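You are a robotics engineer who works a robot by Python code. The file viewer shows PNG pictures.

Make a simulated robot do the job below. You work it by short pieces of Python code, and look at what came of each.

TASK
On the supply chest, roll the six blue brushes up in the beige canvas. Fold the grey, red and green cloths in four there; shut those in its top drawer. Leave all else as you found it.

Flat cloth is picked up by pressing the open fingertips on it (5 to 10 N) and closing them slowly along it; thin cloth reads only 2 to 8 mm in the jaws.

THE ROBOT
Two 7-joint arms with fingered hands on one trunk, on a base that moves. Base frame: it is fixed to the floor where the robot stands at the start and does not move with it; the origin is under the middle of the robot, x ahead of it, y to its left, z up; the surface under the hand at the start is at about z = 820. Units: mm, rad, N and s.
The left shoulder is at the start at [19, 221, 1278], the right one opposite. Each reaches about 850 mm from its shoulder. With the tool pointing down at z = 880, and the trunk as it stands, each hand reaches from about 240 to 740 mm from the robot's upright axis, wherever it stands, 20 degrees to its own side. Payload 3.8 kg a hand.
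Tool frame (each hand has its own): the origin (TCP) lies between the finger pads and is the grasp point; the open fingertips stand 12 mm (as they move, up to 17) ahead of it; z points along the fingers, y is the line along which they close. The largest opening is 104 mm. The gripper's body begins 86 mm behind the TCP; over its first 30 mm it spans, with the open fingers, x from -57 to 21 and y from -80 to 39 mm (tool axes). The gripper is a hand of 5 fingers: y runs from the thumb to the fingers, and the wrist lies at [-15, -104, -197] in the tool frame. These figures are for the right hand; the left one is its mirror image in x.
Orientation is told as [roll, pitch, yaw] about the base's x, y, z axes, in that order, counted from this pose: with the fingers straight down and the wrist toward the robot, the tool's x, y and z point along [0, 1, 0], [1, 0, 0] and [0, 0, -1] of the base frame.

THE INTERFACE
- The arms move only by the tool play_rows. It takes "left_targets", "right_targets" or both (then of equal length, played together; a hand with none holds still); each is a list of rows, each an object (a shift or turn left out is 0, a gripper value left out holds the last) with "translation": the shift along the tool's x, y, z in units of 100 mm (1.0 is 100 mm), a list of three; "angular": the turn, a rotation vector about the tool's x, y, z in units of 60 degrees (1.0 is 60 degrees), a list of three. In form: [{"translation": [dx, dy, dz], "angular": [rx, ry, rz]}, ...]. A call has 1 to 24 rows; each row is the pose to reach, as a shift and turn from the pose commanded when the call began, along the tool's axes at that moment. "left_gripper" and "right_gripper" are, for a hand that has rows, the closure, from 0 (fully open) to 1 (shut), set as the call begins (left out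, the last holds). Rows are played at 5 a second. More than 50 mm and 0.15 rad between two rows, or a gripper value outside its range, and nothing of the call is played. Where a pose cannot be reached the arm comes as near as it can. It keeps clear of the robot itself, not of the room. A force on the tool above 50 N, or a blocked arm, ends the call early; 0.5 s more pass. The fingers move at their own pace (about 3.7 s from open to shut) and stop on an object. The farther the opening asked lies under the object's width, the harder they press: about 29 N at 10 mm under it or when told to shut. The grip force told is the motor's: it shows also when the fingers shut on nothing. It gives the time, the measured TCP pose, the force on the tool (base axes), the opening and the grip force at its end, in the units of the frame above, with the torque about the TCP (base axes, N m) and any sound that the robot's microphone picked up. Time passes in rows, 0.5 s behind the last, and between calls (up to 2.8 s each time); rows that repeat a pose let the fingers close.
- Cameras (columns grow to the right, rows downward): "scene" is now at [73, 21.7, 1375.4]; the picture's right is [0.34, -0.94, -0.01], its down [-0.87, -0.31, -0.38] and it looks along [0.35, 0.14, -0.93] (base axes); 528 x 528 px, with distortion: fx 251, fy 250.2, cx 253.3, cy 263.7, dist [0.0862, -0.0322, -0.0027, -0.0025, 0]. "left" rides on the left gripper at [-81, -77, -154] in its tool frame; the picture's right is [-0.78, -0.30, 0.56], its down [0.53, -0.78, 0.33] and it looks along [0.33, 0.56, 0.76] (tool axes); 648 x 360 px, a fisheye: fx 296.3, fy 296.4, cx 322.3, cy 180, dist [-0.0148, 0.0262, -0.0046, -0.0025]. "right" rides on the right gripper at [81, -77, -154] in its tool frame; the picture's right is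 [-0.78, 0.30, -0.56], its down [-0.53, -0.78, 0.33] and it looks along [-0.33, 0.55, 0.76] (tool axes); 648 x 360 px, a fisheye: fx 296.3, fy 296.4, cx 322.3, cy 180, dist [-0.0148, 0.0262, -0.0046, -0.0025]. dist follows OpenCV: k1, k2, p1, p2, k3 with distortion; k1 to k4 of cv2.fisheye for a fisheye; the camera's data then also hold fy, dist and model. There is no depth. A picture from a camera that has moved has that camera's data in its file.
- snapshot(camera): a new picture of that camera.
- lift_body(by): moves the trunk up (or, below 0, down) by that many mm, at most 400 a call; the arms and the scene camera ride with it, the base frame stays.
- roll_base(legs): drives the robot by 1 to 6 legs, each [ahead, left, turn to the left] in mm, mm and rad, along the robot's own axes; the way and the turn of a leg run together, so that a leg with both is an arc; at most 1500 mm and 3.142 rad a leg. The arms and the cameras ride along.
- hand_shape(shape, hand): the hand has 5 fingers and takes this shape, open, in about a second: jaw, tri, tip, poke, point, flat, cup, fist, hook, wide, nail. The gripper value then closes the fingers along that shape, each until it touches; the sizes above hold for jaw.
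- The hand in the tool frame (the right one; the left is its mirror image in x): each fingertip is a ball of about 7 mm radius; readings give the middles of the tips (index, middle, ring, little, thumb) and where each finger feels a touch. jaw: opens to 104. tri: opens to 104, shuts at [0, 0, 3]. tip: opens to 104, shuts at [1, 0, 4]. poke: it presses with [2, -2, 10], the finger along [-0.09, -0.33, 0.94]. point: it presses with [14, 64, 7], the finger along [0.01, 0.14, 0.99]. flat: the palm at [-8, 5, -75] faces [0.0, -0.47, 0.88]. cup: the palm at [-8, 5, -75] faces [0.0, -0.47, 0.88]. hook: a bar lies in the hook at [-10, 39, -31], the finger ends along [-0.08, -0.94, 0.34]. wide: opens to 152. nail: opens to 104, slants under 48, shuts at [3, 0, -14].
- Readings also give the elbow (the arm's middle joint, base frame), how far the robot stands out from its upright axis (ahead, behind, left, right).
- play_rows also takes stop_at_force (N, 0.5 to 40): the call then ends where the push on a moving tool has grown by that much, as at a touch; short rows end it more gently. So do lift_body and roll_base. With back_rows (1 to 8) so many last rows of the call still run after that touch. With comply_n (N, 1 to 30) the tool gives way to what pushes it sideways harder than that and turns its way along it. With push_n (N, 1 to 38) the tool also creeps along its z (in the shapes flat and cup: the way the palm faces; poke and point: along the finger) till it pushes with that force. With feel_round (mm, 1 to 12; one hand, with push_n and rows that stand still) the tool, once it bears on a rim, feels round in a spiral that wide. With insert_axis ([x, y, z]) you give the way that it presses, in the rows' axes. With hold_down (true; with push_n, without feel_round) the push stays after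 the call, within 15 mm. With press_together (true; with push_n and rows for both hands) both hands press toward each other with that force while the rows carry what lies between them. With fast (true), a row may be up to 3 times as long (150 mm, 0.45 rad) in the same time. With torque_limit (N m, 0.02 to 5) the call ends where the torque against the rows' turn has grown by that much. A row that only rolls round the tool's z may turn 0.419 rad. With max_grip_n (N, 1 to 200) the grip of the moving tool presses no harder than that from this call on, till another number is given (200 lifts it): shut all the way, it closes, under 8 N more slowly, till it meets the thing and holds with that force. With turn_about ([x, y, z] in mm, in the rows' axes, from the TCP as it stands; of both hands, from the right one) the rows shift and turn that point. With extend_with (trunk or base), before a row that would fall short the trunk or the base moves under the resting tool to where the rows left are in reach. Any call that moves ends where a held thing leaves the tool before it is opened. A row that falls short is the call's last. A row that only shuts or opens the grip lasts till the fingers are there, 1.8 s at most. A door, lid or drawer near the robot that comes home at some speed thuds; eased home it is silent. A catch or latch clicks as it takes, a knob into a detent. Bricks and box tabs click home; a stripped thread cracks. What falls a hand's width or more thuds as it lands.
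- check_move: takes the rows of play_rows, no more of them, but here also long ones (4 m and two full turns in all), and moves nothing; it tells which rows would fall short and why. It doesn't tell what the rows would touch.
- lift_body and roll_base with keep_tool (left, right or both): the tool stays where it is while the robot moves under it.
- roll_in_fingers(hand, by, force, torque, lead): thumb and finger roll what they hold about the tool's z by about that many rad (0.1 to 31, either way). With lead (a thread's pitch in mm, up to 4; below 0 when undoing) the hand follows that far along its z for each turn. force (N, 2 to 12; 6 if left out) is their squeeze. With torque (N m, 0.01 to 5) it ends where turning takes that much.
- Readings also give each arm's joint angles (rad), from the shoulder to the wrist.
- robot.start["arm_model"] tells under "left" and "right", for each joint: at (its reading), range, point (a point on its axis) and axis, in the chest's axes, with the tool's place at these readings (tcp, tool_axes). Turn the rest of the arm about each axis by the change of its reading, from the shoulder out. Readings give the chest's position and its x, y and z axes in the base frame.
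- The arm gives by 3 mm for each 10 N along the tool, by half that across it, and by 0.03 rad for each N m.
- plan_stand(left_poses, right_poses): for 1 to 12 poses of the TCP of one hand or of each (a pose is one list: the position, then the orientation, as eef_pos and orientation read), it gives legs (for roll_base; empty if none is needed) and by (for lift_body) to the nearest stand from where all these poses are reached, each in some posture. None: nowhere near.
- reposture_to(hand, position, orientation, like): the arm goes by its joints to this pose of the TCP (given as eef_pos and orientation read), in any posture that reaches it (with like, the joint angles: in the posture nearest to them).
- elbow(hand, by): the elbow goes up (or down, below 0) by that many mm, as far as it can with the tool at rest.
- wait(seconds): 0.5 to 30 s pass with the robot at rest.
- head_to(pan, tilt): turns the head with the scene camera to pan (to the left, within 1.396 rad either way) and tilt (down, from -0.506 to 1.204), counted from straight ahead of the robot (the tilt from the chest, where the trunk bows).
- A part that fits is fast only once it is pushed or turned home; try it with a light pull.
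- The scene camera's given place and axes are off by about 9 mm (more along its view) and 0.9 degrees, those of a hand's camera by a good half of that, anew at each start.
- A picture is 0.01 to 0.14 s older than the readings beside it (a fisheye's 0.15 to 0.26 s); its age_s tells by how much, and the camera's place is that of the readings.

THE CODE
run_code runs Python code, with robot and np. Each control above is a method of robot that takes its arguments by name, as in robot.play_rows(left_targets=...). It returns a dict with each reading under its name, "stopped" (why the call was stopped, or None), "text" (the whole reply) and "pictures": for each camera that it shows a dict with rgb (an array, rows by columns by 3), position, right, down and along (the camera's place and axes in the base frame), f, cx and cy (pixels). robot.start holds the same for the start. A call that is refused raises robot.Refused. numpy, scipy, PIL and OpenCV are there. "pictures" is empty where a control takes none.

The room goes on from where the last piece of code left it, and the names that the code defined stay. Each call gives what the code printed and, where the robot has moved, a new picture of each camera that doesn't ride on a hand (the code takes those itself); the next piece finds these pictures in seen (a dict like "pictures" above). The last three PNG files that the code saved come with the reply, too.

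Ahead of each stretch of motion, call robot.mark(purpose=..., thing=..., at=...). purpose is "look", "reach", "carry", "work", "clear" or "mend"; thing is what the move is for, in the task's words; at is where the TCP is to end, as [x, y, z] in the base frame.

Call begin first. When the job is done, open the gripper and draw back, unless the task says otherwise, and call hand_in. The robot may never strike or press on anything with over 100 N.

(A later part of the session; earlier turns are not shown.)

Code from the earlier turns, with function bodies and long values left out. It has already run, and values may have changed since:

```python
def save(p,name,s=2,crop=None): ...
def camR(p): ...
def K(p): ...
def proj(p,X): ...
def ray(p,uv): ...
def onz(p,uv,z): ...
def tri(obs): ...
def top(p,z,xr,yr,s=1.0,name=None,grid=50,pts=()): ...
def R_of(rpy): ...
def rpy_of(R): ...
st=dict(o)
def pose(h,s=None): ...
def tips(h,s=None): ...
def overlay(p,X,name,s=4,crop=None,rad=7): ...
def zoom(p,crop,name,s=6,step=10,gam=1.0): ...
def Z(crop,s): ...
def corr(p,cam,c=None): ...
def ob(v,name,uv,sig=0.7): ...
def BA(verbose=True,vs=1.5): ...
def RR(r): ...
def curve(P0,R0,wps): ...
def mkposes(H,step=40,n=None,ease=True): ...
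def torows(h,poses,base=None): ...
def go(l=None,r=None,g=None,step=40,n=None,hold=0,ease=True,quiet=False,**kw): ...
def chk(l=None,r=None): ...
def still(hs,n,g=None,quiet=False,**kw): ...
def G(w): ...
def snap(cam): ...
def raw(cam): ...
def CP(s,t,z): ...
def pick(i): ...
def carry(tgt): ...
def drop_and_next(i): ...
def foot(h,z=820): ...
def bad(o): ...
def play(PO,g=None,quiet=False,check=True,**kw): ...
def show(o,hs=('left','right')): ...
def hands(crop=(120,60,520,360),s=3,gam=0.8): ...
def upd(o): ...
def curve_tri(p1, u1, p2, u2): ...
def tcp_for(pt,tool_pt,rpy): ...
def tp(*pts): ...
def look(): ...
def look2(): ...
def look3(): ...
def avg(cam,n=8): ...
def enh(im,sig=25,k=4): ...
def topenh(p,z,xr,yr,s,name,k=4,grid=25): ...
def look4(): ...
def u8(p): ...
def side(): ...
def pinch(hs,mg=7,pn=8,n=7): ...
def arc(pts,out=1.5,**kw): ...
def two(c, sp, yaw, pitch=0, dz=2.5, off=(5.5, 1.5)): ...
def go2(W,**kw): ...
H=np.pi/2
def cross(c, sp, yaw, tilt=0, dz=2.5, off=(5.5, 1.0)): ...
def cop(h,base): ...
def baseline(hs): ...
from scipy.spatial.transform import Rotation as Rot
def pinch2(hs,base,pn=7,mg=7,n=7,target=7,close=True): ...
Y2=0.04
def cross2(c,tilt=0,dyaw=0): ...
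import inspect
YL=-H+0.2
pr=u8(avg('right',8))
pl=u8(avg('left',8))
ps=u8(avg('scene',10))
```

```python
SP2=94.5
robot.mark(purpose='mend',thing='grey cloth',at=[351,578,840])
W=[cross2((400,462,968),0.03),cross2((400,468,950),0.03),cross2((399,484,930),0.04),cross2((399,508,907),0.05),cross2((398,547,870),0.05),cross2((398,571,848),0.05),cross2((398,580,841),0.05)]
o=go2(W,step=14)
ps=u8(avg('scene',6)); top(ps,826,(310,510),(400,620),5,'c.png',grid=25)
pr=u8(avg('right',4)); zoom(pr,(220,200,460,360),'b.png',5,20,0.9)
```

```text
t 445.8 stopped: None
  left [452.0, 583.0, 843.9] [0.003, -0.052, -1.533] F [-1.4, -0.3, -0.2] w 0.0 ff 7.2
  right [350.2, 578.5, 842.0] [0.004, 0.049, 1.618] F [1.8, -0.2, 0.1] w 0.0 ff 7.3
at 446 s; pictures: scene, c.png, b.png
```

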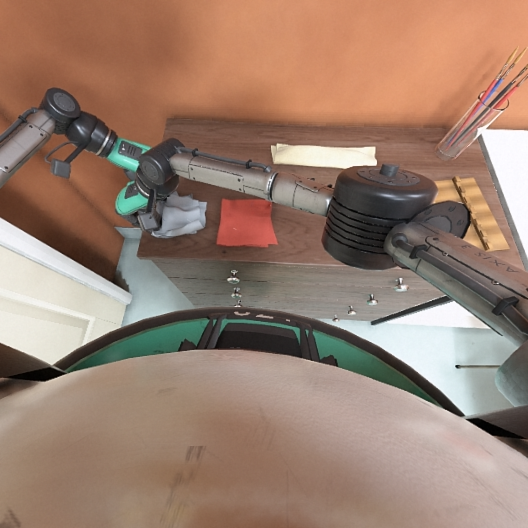

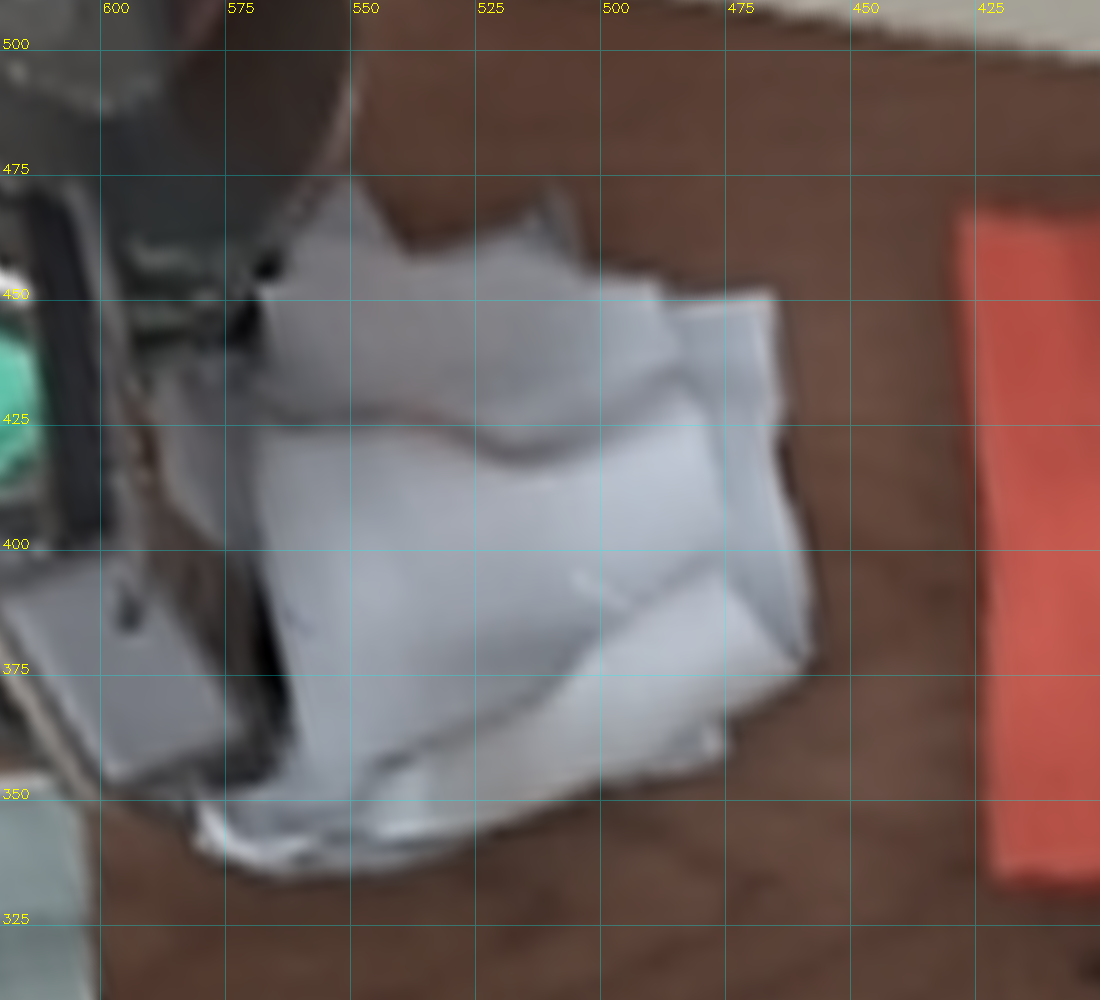

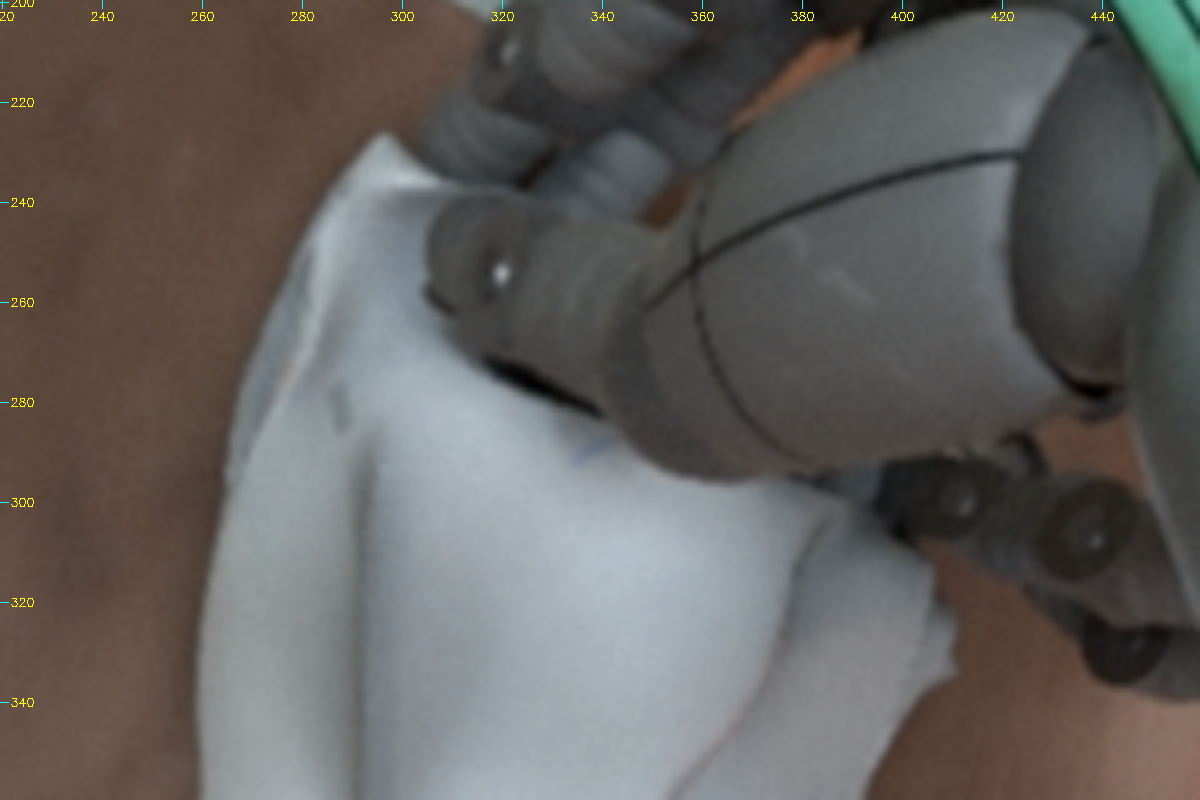

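```python
robot.mark(purpose='mend',thing='grey cloth',at=[420,130,1070])
o=go(l=[((453,584,847),[0,-0.05,-H+Y2])],n=3,hold=1,g={'left':G(30)})
o=go(l=[((458,588,885),[0,-0.05,-H+Y2]),((470,640,960),[0,0,-1.3]),((440,600,1000),[0,0,-1.2])],
     r=[((350,570,870),[0,0.05,H+Y2]),((365,500,990),[0,0.03,1.5]),((420,300,1070),[0,0,1.3])],step=30)
o=upd(robot.roll_base(legs=[[0,-165,0]])); show(o); print(st['robot x, y, heading'])
ps=u8(avg('scene',4)); zoom(ps,(200,100,380,260),'c.png',6,10,0.9)
zoom(raw('left'),(0,0,648,360),'a.png',2,40,0.8); zoom(raw('right'),(120,100,520,360),'b.png',3,40,0.8)
```

```text
t 447.2 stopped: None
  left [452.5, 584.5, 846.5] [0.0, -0.047, -1.532] F [0.4, 0.0, -0.4] w 29.5 ff 0.0
t 451.1 stopped: None
  left [440.6, 599.6, 1000.2] [0.003, 0.003, -1.204] F [0.4, 0.5, -0.5] w 29.5 ff 0.1
  right [418.3, 298.9, 1069.0] [-0.007, -0.002, 1.299] F [0.7, -0.3, -0.7] w 0.0 ff 6.8
t 453.2 stopped: None
  left [440.8, 433.9, 1001.0] [0.003, 0.003, -1.202] F [0.3, 0.0, -0.3] w 29.5 ff 0.0
  right [419.0, 133.2, 1068.9] [-0.007, -0.003, 1.299] F [0.7, -0.6, -0.5] w 0.0 ff 7.4
[-2.6, 139.2, 0.006]
at 455 s; pictures: scene, c.png, a.png, b.png
```

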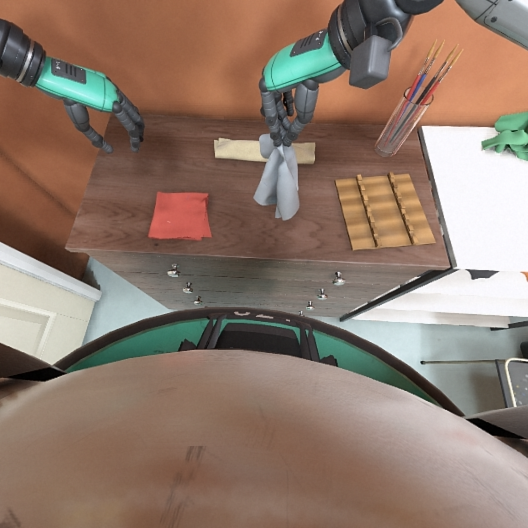

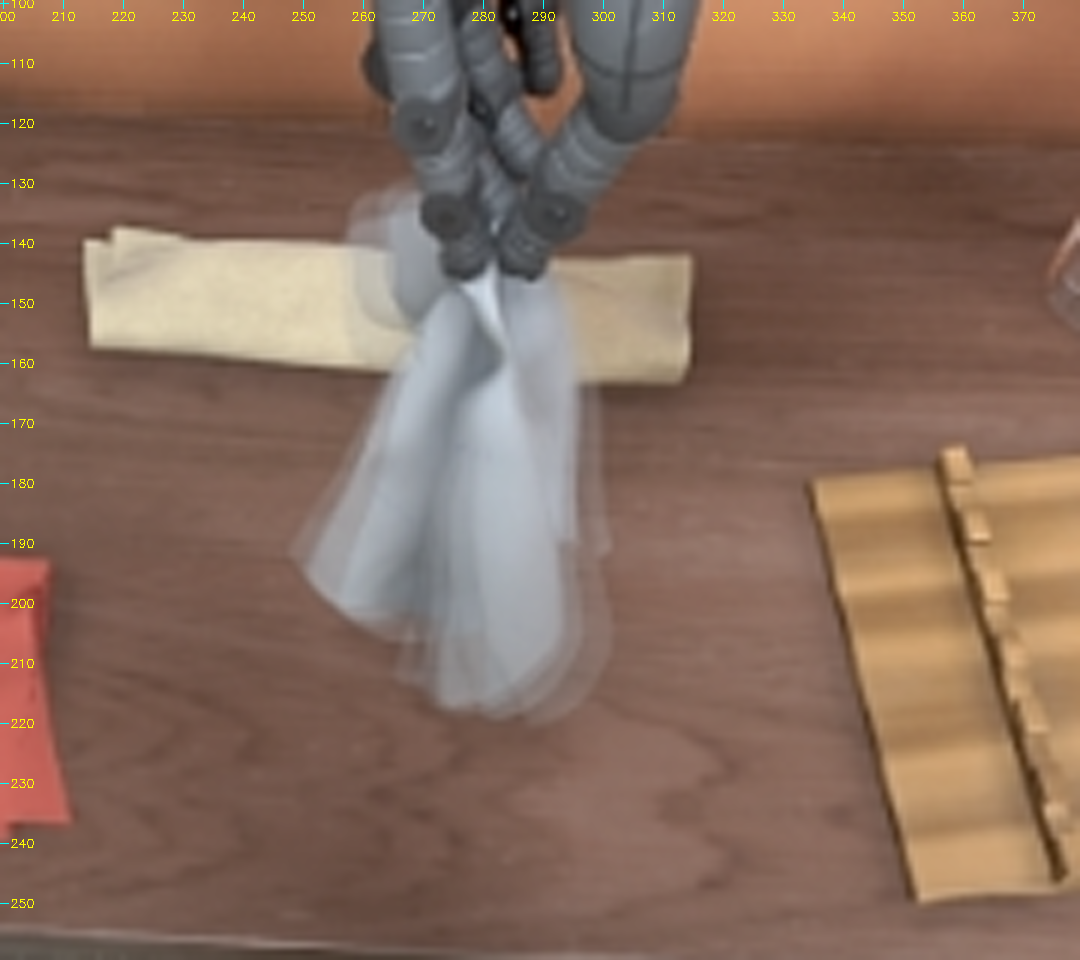

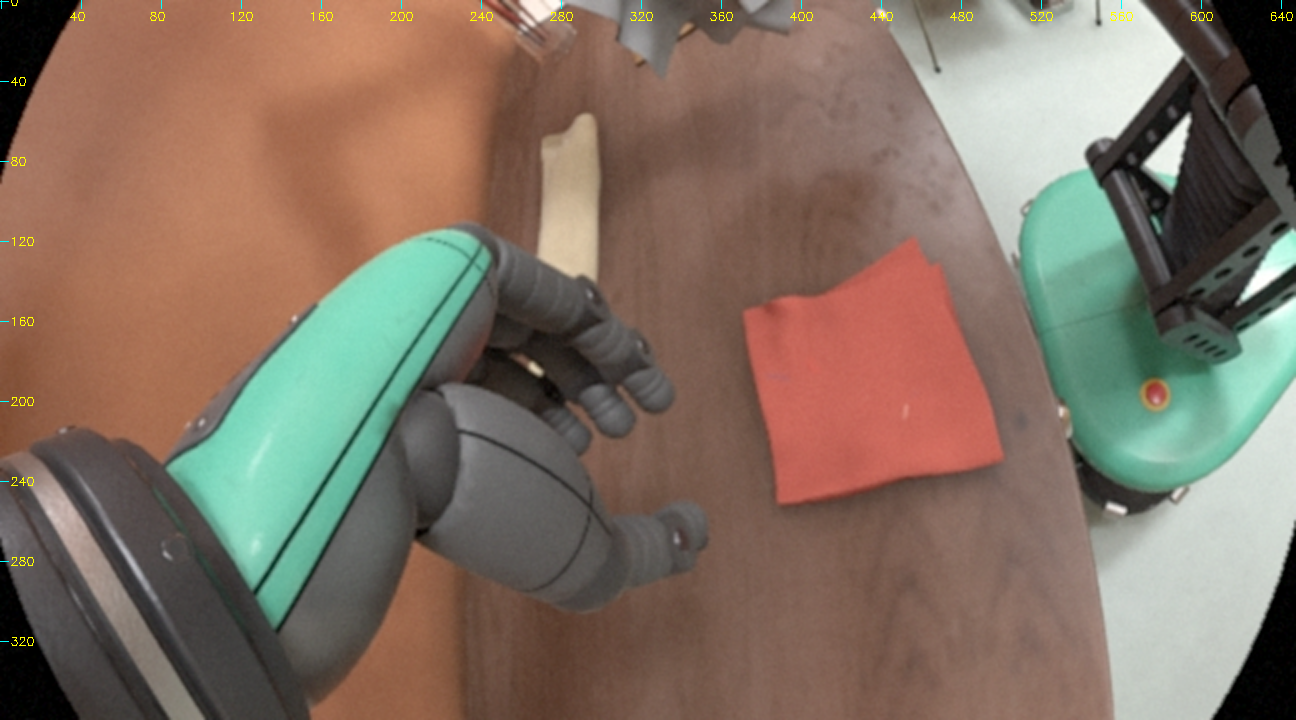

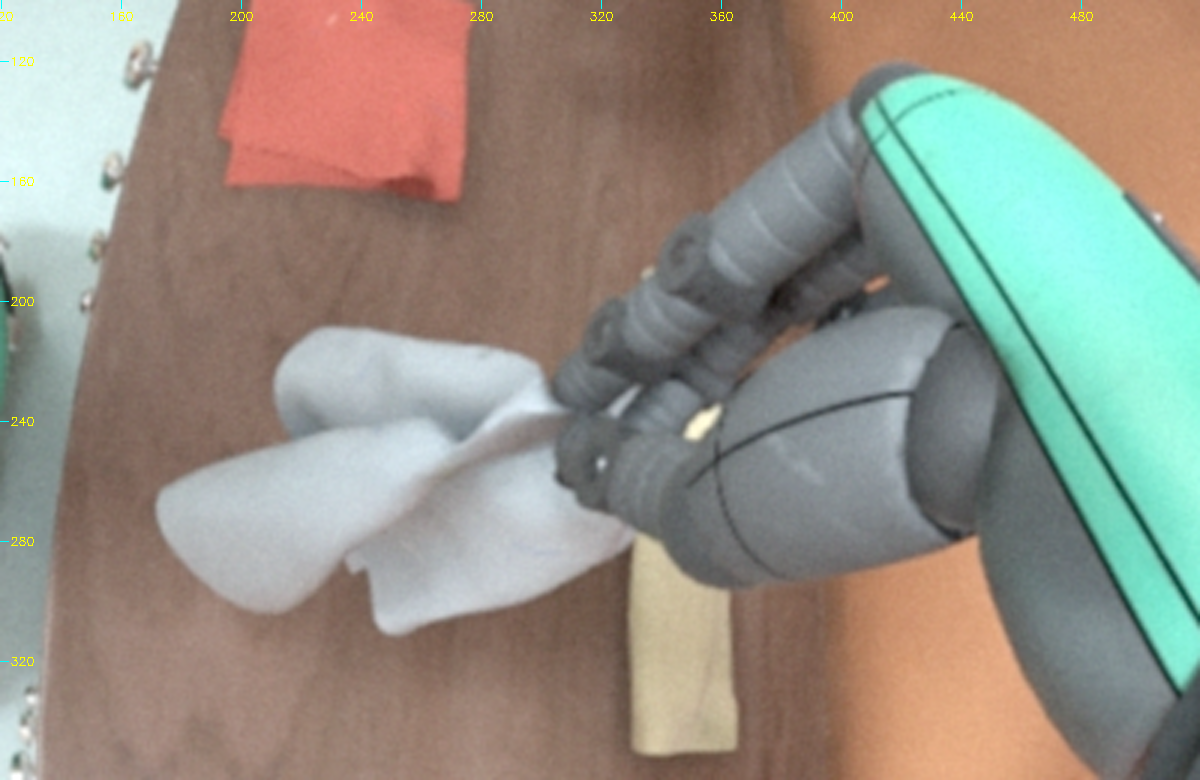

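```python
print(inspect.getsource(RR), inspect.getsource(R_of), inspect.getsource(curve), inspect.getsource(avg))
def side(h,az,el,roll=0):
    # tool z points along azimuth az, el below horizontal; index finger up
    z=np.array([np.cos(az)*np.cos(el),np.sin(az)*np.cos(el),-np.sin(el)])
    dn=np.array([0,0,-1.]); dn=dn-z*(dn@z); dn/=np.linalg.norm(dn)
    x=dn if h=='left' else -dn
    R=np.c_[x,np.cross(z,x),z]
    return Rot.from_rotvec(z*roll).as_matrix()@R
pl=raw('left'); 
for uv in ((331,38),(362,22),(393,16)):
    print(uv,[np.round(onz(pl,uv,z)[0]) for z in (880,900,920,940)])
for az in (-1.57,-1.2,-0.9):
    R=side('left',az,0.35)
    chk(l=[(np.array([430,130,905])-R[:,2]*130,R)])
    chk(l=[(np.array([430,130,905]),R)])
```

```text
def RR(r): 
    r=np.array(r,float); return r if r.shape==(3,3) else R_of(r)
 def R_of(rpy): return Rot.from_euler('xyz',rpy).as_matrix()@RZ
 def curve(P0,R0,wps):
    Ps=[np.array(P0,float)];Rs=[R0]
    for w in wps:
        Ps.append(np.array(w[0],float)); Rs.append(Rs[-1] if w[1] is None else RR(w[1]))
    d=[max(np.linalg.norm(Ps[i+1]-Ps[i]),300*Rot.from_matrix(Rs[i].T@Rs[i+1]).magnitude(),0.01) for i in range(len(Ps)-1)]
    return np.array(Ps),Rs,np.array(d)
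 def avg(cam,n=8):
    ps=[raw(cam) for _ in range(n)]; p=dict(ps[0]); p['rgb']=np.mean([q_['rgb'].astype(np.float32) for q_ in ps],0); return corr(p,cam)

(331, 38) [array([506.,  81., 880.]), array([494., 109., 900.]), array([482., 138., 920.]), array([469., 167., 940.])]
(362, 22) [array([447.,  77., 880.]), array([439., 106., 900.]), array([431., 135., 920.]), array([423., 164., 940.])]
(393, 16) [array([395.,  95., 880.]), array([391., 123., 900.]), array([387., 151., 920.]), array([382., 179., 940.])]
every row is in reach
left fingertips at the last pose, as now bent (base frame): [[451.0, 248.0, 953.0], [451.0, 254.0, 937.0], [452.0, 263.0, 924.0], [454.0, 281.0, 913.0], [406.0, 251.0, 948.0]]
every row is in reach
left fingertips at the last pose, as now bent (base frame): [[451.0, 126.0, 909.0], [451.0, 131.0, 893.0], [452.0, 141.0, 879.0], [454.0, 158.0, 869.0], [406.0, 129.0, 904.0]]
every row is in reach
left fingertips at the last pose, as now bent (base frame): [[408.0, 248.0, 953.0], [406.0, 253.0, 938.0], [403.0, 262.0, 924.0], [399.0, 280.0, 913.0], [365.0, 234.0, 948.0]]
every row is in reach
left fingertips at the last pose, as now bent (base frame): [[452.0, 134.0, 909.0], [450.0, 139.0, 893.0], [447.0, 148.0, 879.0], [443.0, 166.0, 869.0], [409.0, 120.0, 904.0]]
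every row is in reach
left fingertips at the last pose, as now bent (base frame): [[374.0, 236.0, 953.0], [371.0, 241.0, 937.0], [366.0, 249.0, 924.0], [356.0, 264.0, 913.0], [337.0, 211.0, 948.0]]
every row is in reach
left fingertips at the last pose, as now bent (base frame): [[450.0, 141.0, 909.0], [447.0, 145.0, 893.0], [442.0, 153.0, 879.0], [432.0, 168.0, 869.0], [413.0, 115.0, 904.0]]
at 457 s; pictures: scene
```

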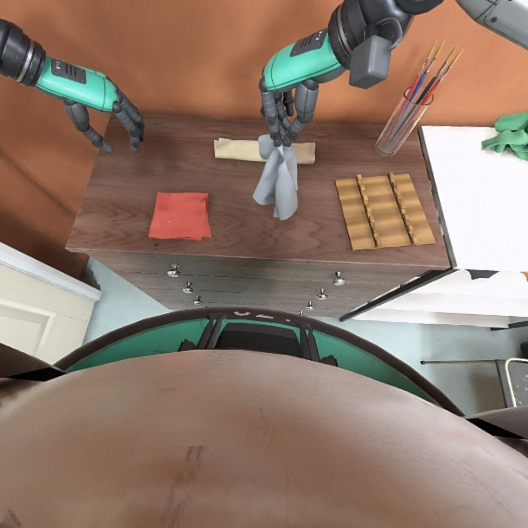

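```python
robot.mark(purpose='mend',thing='grey cloth',at=[405,265,945])
R=side('left',-1.35,0.3)
o=go(l=[((405,265,945),R)],g={'left':G(44)},step=35)
pl=raw('left'); zoom(pl,(200,0,600,300),'a.png',3,20,0.8)
```

```text
t 461.1 stopped: None
  left [404.6, 266.6, 944.4] [-1.269, -0.002, 0.218] F [0.3, -0.2, -0.5] w 42.4 ff 0.1
at 461 s; pictures: scene, a.png
```

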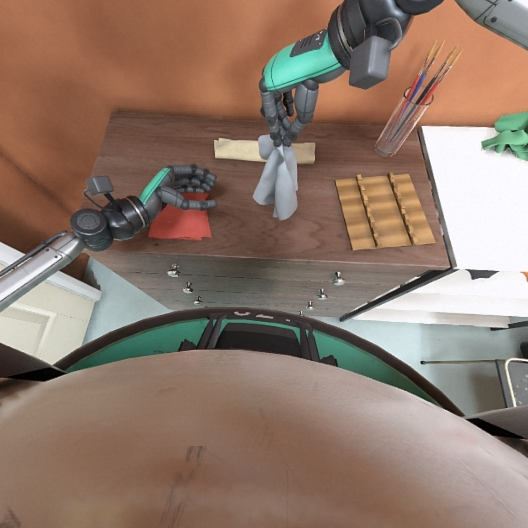

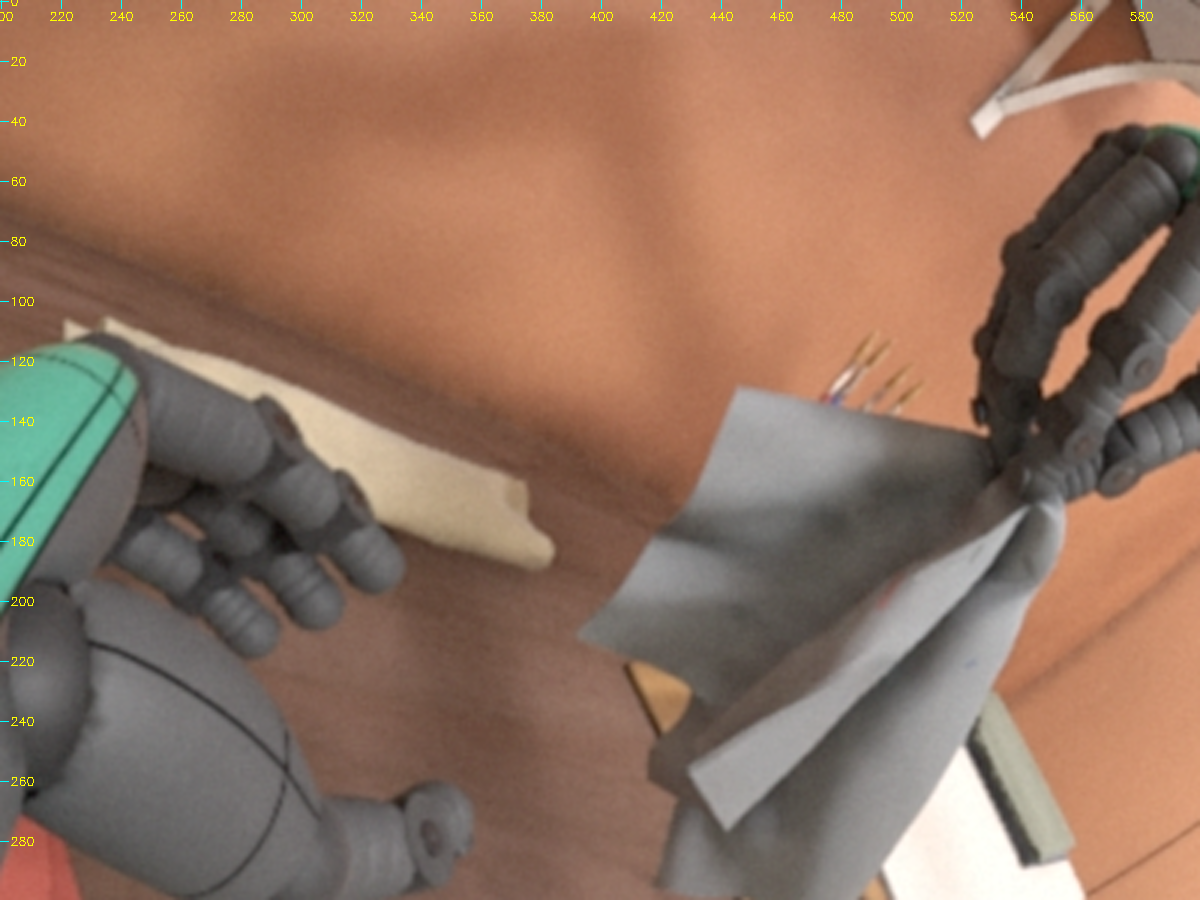

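```python
pl2=u8(avg('left',6)); zoom(pl2,(370,110,580,360),'a.png',4,10,0.8)
ps=u8(avg('scene',8)); zoom(ps,(240,125,320,230),'b.png',9,10,1.0)
pr=u8(avg('right',6)); zoom(pr,(160,190,350,330),'c.png',6,10,1.0)
for z in (880,900,920,940): print(z,[np.round(onz(pl2,uv,z)[0]) for uv in ((392,212),(445,129),(429,256),(442,276),(416,255),(417,295))])
```

```text
880 [array([514.,  93., 880.]), array([1037., -420.,  880.]), array([456.,  41., 880.]), array([427.,  25., 880.]), array([452.,  72., 880.]), array([396.,  96., 880.])]
900 [array([491., 124., 900.]), array([ 957., -334.,  900.]), array([439.,  77., 900.]), array([413.,  63., 900.]), array([436., 104., 900.]), array([386., 126., 900.])]
920 [array([468., 154., 920.]), array([ 877., -248.,  920.]), array([422., 113., 920.]), array([400., 100., 920.]), array([420., 137., 920.]), array([376., 156., 920.])]
940 [array([445., 184., 940.]), array([ 797., -161.,  940.]), array([405., 148., 940.]), array([386., 138., 940.]), array([403., 169., 940.]), array([365., 185., 940.])]
at 461 s; pictures: a.png, b.png, c.png
```

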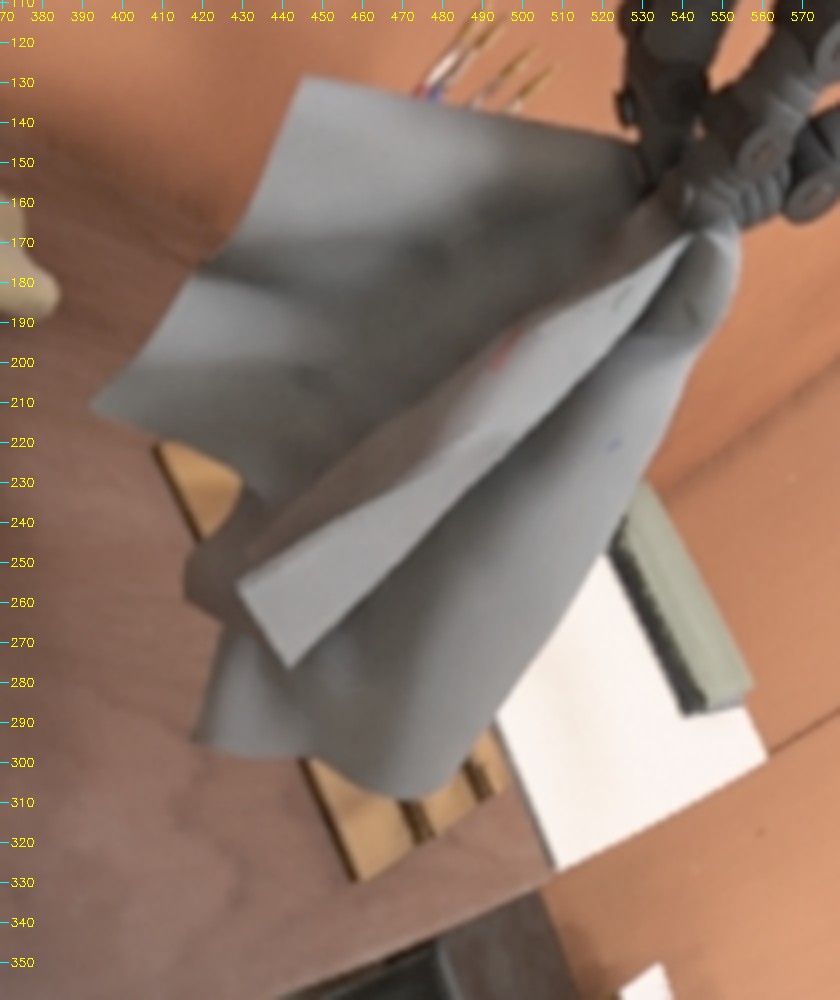

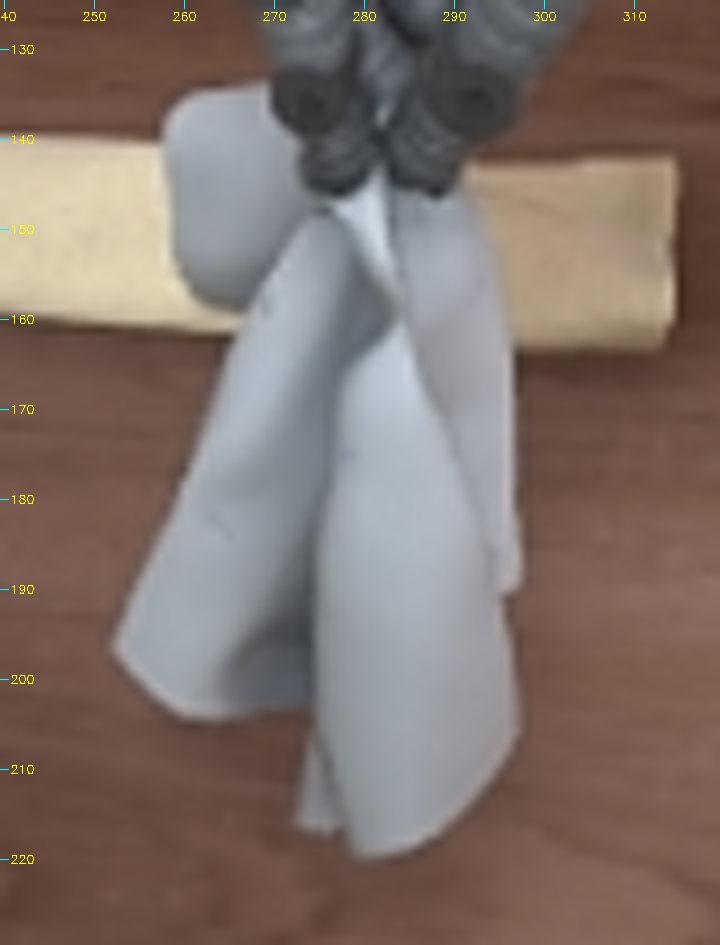

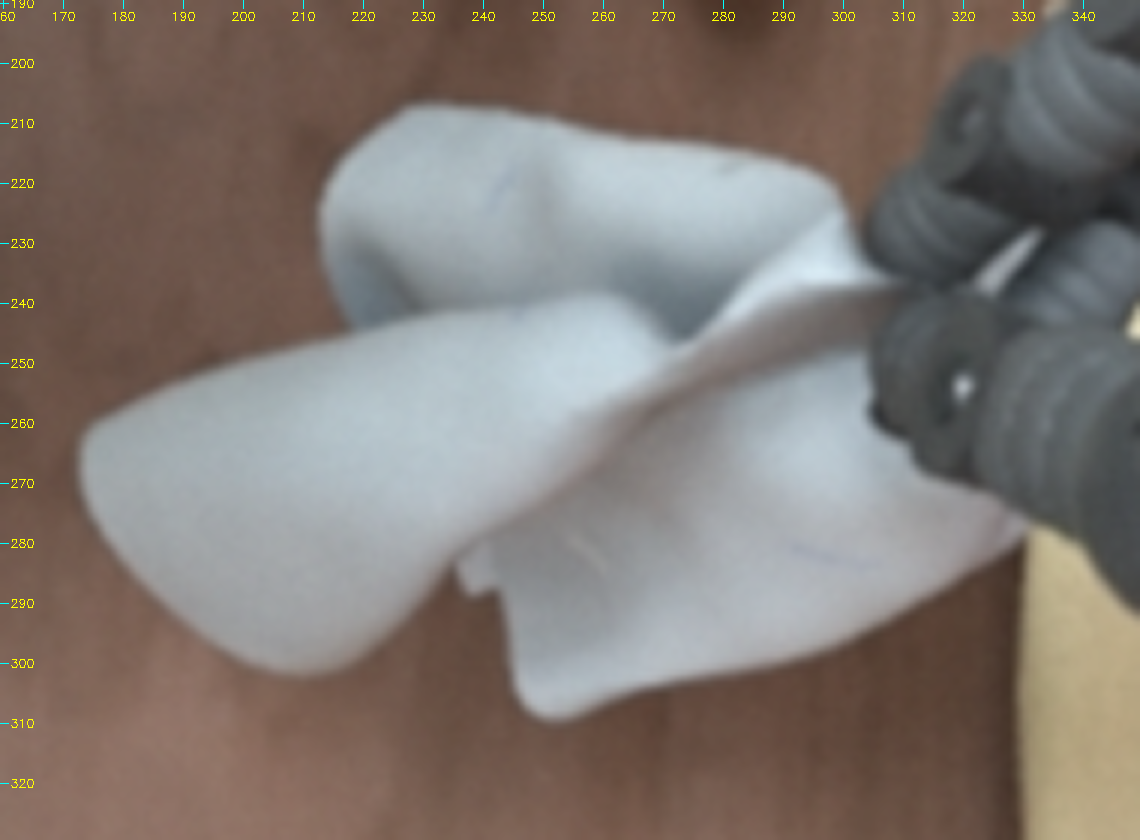

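```python
P_old,R_old=pose('right'); plA=pl2
robot.mark(purpose='mend',thing='grey cloth',at=[400,110,1075])
o=go(r=[((400,110,1078),[0,0,2.35])],step=22)
ps=u8(avg('scene',6)); 
pl2=u8(avg('left',6)); zoom(pl2,(350,110,580,360),'a.png',4,10,0.8)
ps=u8(avg('scene',8)); zoom(ps,(230,115,340,240),'b.png',8,10,1.0)
```

```text
t 465.1 stopped: None
  right [400.1, 109.9, 1078.2] [-0.002, 0.0, 2.348] F [0.6, -0.4, -0.7] w 0.0 ff 7.0
at 466 s; pictures: scene, a.png, b.png
```

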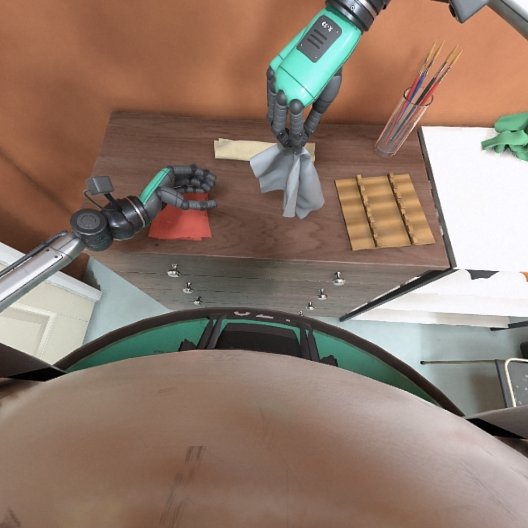

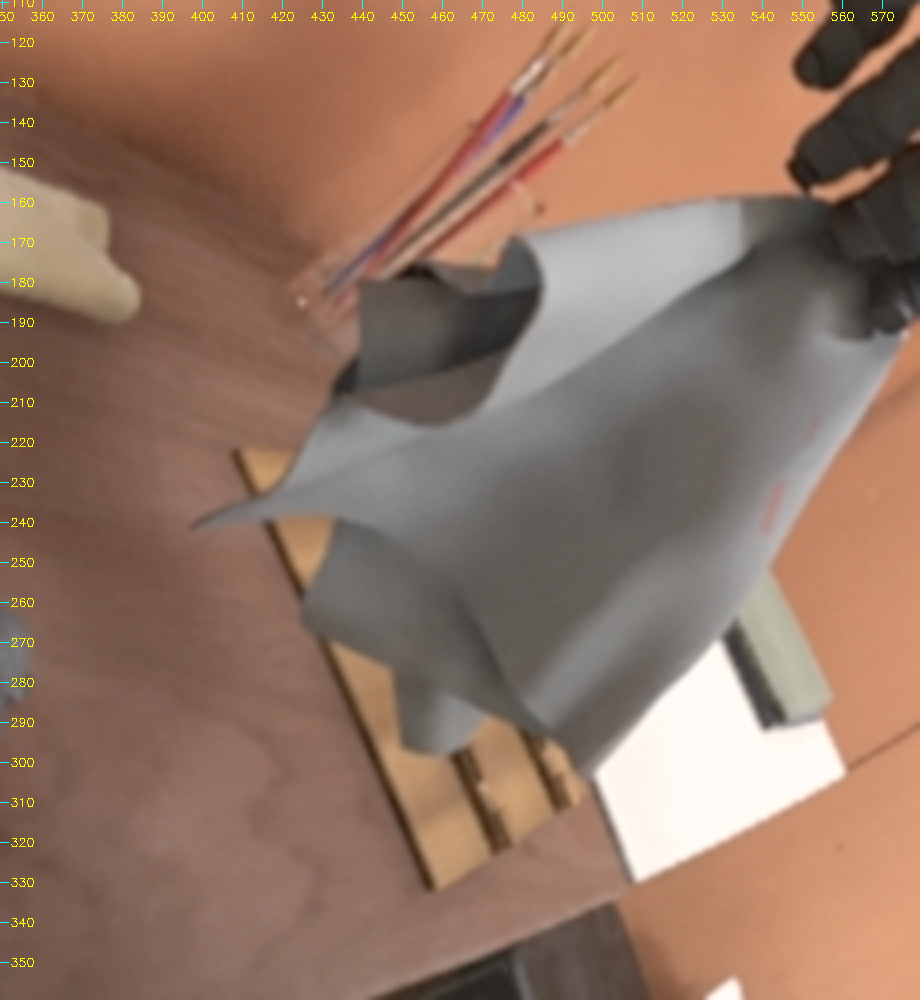

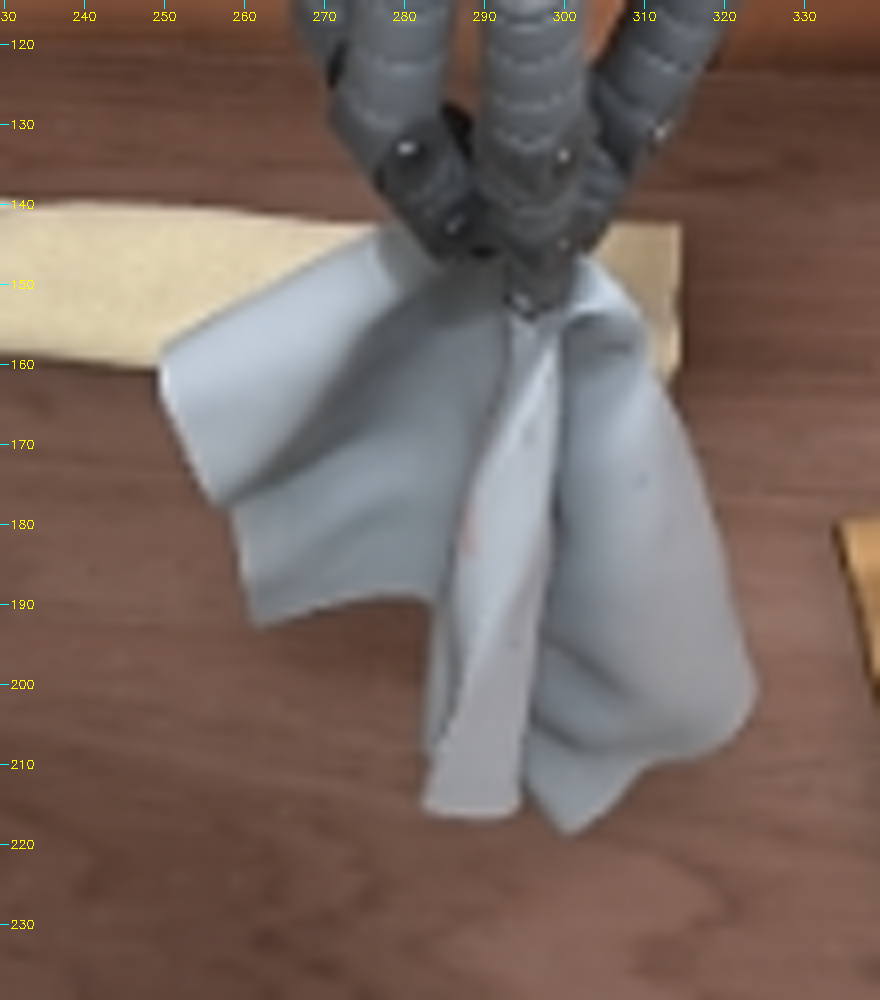

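```python
for a,b in (((261,192.5),(397,241.5)),((256.5,177),(452,215)),((250,160),(482,170)),((283,189),(434,239)),((259,180),(424,222))):
    print(tri([(ps,a),(pl2,b)]))
```

```text
(array([429.249, 161.473, 918.874]), [1.538044616709712, 1.5380446167097017])
(array([412.451, 171.334, 984.397]), [1.291907276000227, 1.291907276000119])
(array([ 416.321,  185.164, 1024.934]), [4.071084826009759, 4.071084826009888])
(array([433.2  , 114.947, 932.62 ]), [1.5268997323244973, 1.5268997323245066])
(array([427.16 , 167.036, 957.19 ]), [0.31139370780285686, 0.31139370780283143])
at 466 s; pictures: none, as the robot has not moved
```

```python
R=side('left',-1.55,0.22)
robot.mark(purpose='reach',thing='grey cloth',at=[431,153,935])
o=go(l=[((428,205,938),R),((431,153,935),R)],step=22)
pl=raw('left'); zoom(pl,(260,120,480,320),'a.png',4,10,0.8)
ps=raw('scene'); zoom(ps,(220,135,330,240),'b.png',8,10,1.0)
```

```text
t 467.8 stopped: None
  left [431.8, 152.8, 935.6] [-1.353, 0.002, 0.026] F [0.1, -0.7, -0.9] w 42.4 ff 0.0
at 468 s; pictures: scene, a.png, b.png
```

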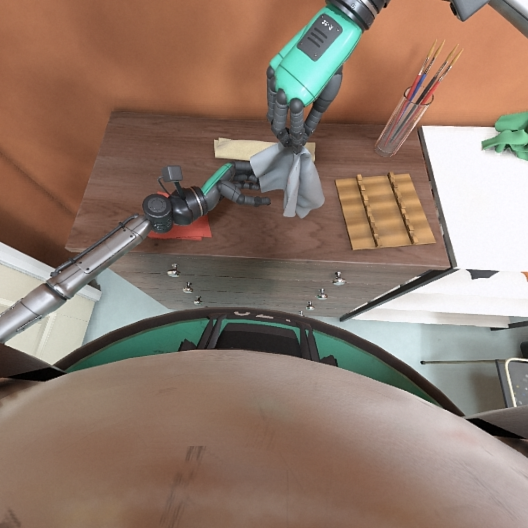

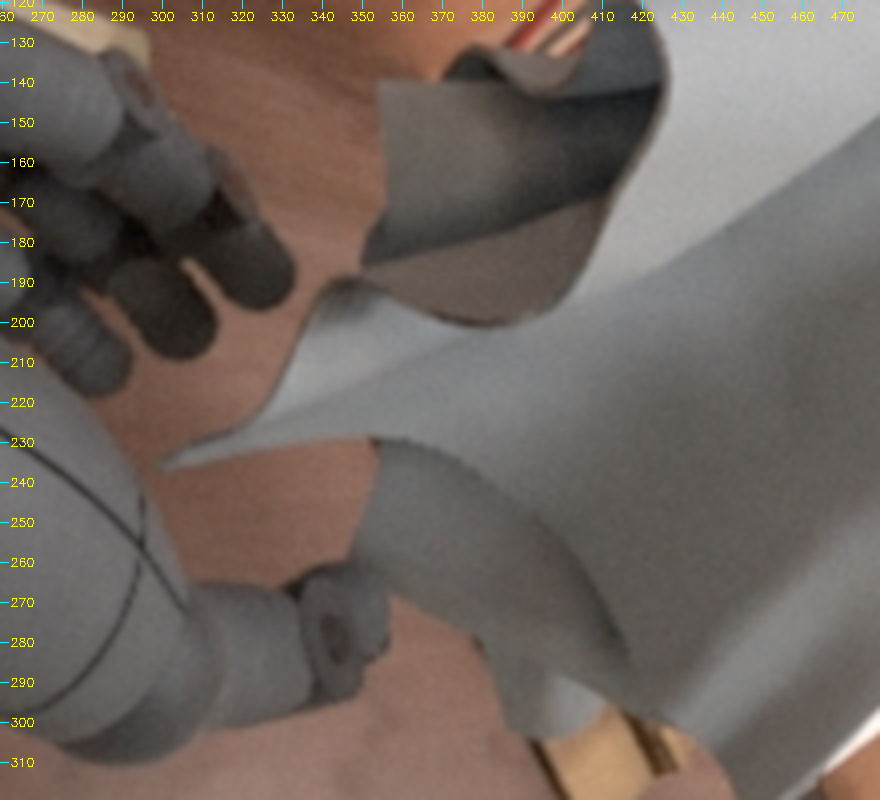

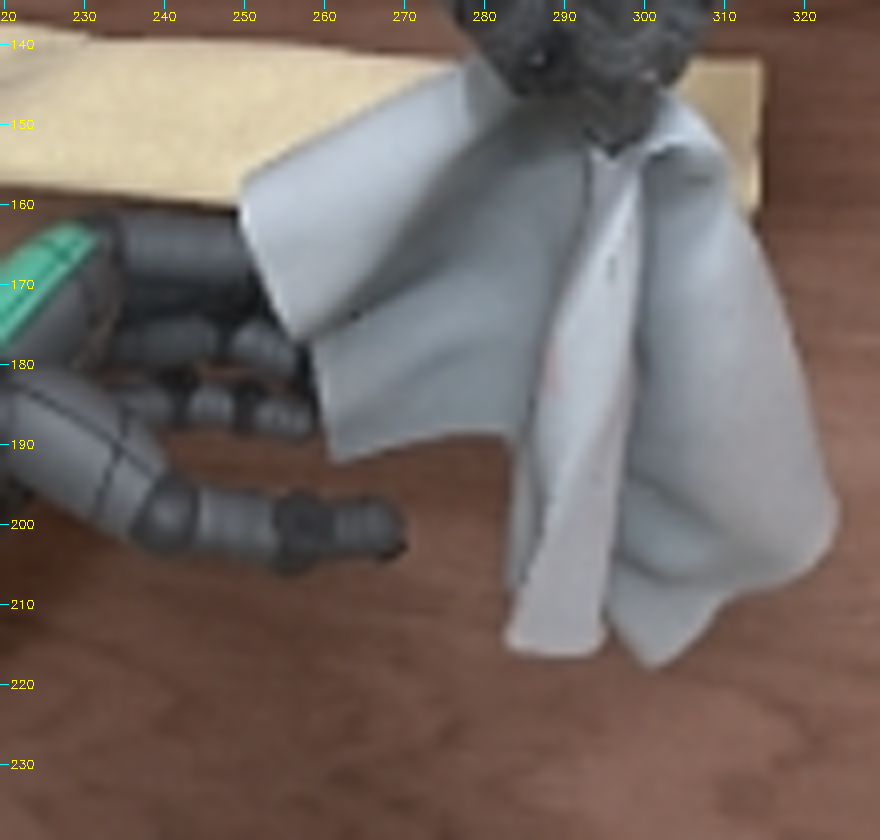

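```python
o=go(l=[((431,150,937),R)],n=2,hold=4,g={'left':1},max_grip_n=7)
if st['left_finger_force']<6: o=still(('left',),2)
print(st['left_fingertips'])
pl=raw('left'); zoom(pl,(260,120,480,320),'a.png',4,10,0.8)
ps=raw('scene'); zoom(ps,(220,135,330,240),'b.png',8,10,1.0)
chk(l=[((430,200,1140),[-0.25,-0.15,0])],r=[((400,-40,1060),[0.5,0,1.5])])
```

```text
t 469.6 stopped: None
  left [430.7, 150.2, 936.9] [-1.353, 0.002, 0.017] F [0.4, -0.3, -1.1] w 0.0 ff 0.1
  * left_mean force [0.33, -0.3, -1.11]
t 470.2 stopped: None
  left [430.7, 150.2, 936.9] [-1.353, 0.002, 0.017] F [0.4, -0.2, -1.1] w 0.0 ff 7.2
  * left_mean force [0.34, -0.28, -1.09]
[[-7.4, 1.5, 4.7], [10.3, 0.5, 5.0], [26.9, -0.2, 0.3], [43.5, 1.9, -12.4], [0.4, -10.0, 4.0]]
every row is in reach
left fingertips at the last pose, as now bent (base frame): [[431.0, 192.0, 1138.0], [431.0, 209.0, 1133.0], [430.0, 226.0, 1134.0], [431.0, 244.0, 1141.0], [420.0, 198.0, 1135.0]]
right fingertips at the last pose, as now bent (base frame): [[393.0, -38.0, 1060.0], [409.0, -41.0, 1051.0], [424.0, -44.0, 1047.0], [443.0, -42.0, 1051.0], [399.0, -51.0, 1057.0]]
at 471 s; pictures: scene, a.png, b.png
```

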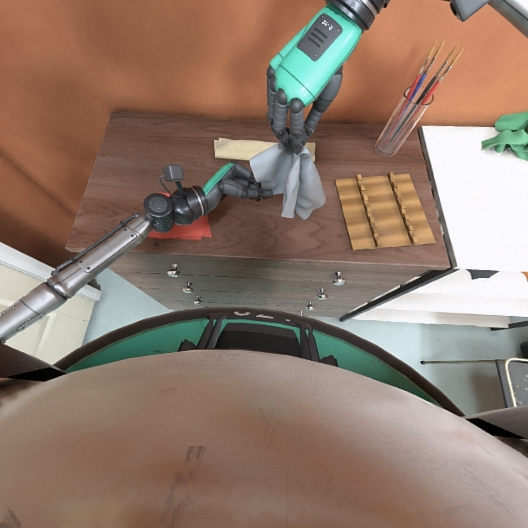

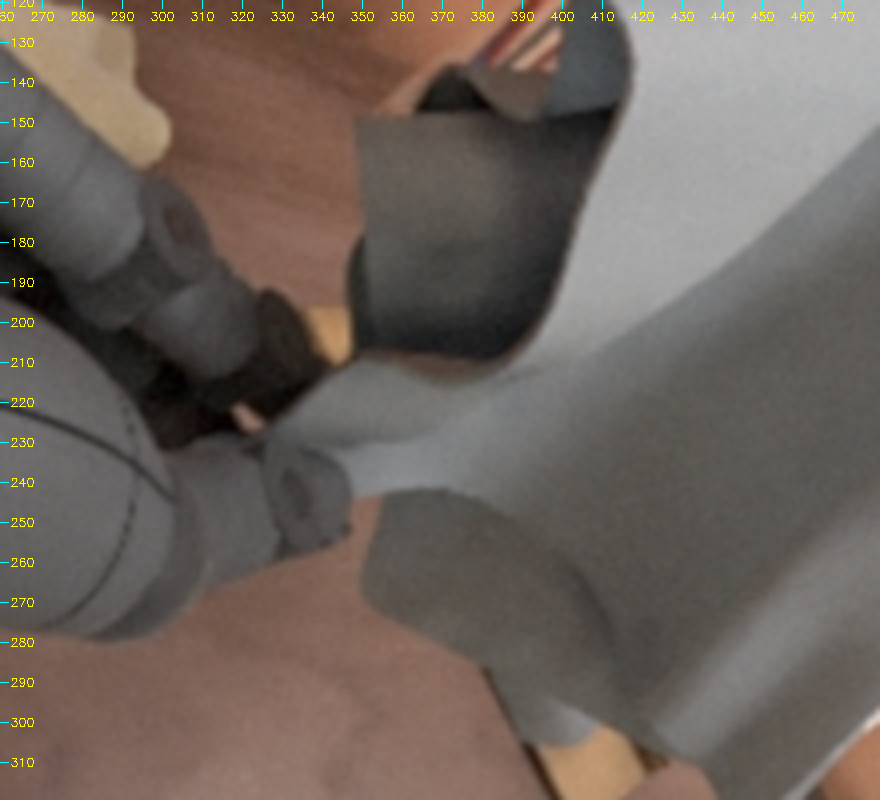

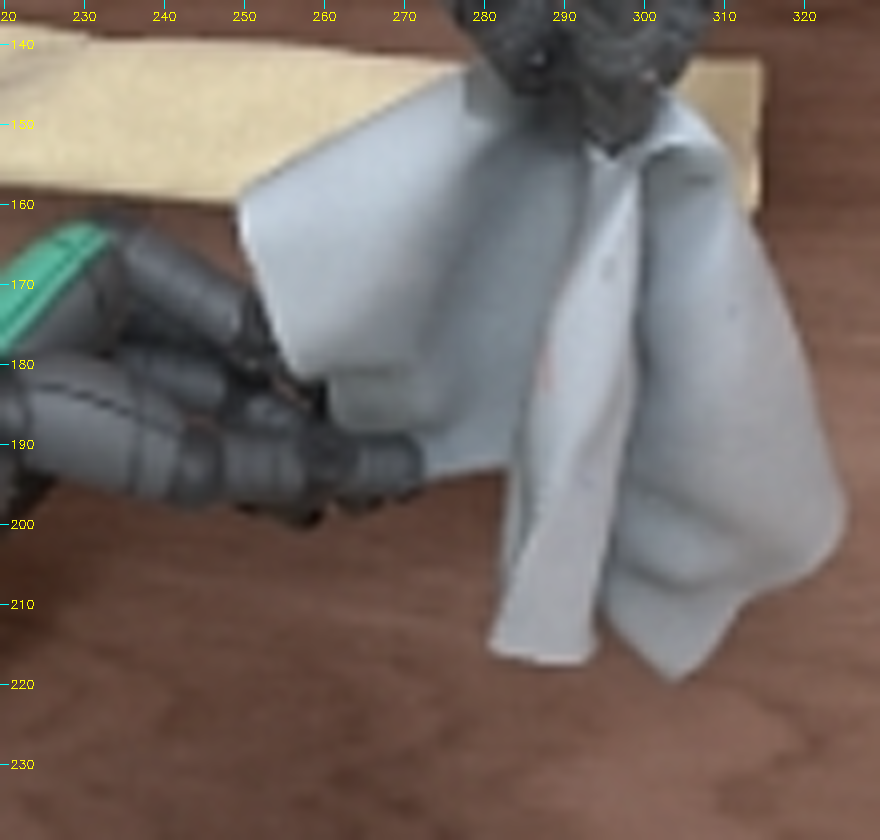

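```python
robot.mark(purpose='work',thing='grey cloth',at=[430,190,1140])
o=go(l=[((431,205,985),side('left',-1.55,0.6)),((430,222,1075),[-0.55,-0.05,0])],r=[((402,95,1055),[0,0,2.0]),((405,90,1030),[0.1,0,1.7])],step=28)
o=go(r=[((405,84,1034),[0.1,0,1.62])],n=2,hold=1,g={'right':G(44)},quiet=True)
RS=side('right',1.35,0.3)
o=go(l=[((430,205,1120),[-0.4,-0.1,0]),((430,190,1140),[-0.3,-0.1,0])],r=[((408,30,1050),[0.25,-0.2,1.0]),((405,5,945),RS)],step=35)
ps=u8(avg('scene',6)); ps=u8(avg('scene',6)); zoom(ps,(190,90,340,250),'b.png',6,10,1.0)
pr=u8(avg('right',6)); zoom(pr,(0,60,400,360),'a.png',3,20,0.9)
```

```text
t 473.4 stopped: None
  left [429.5, 221.4, 1075.0] [-0.548, -0.053, 0.005] F [0.4, -1.5, -1.4] w 0.0 ff 6.4
  right [405.3, 90.3, 1030.8] [0.1, 0.0, 1.702] F [0.2, 1.3, 0.7] w 0.0 ff 7.1
t 479.8 stopped: None
  left [429.4, 189.7, 1140.3] [-0.297, -0.105, 0.0] F [0.0, 0.0, -0.5] w 0.0 ff 7.4
  right [405.4, 4.3, 944.8] [1.272, 0.002, -0.22] F [-2.3, -0.9, -1.1] w 44.0 ff 0.0
at 480 s; pictures: scene, b.png, a.png
```

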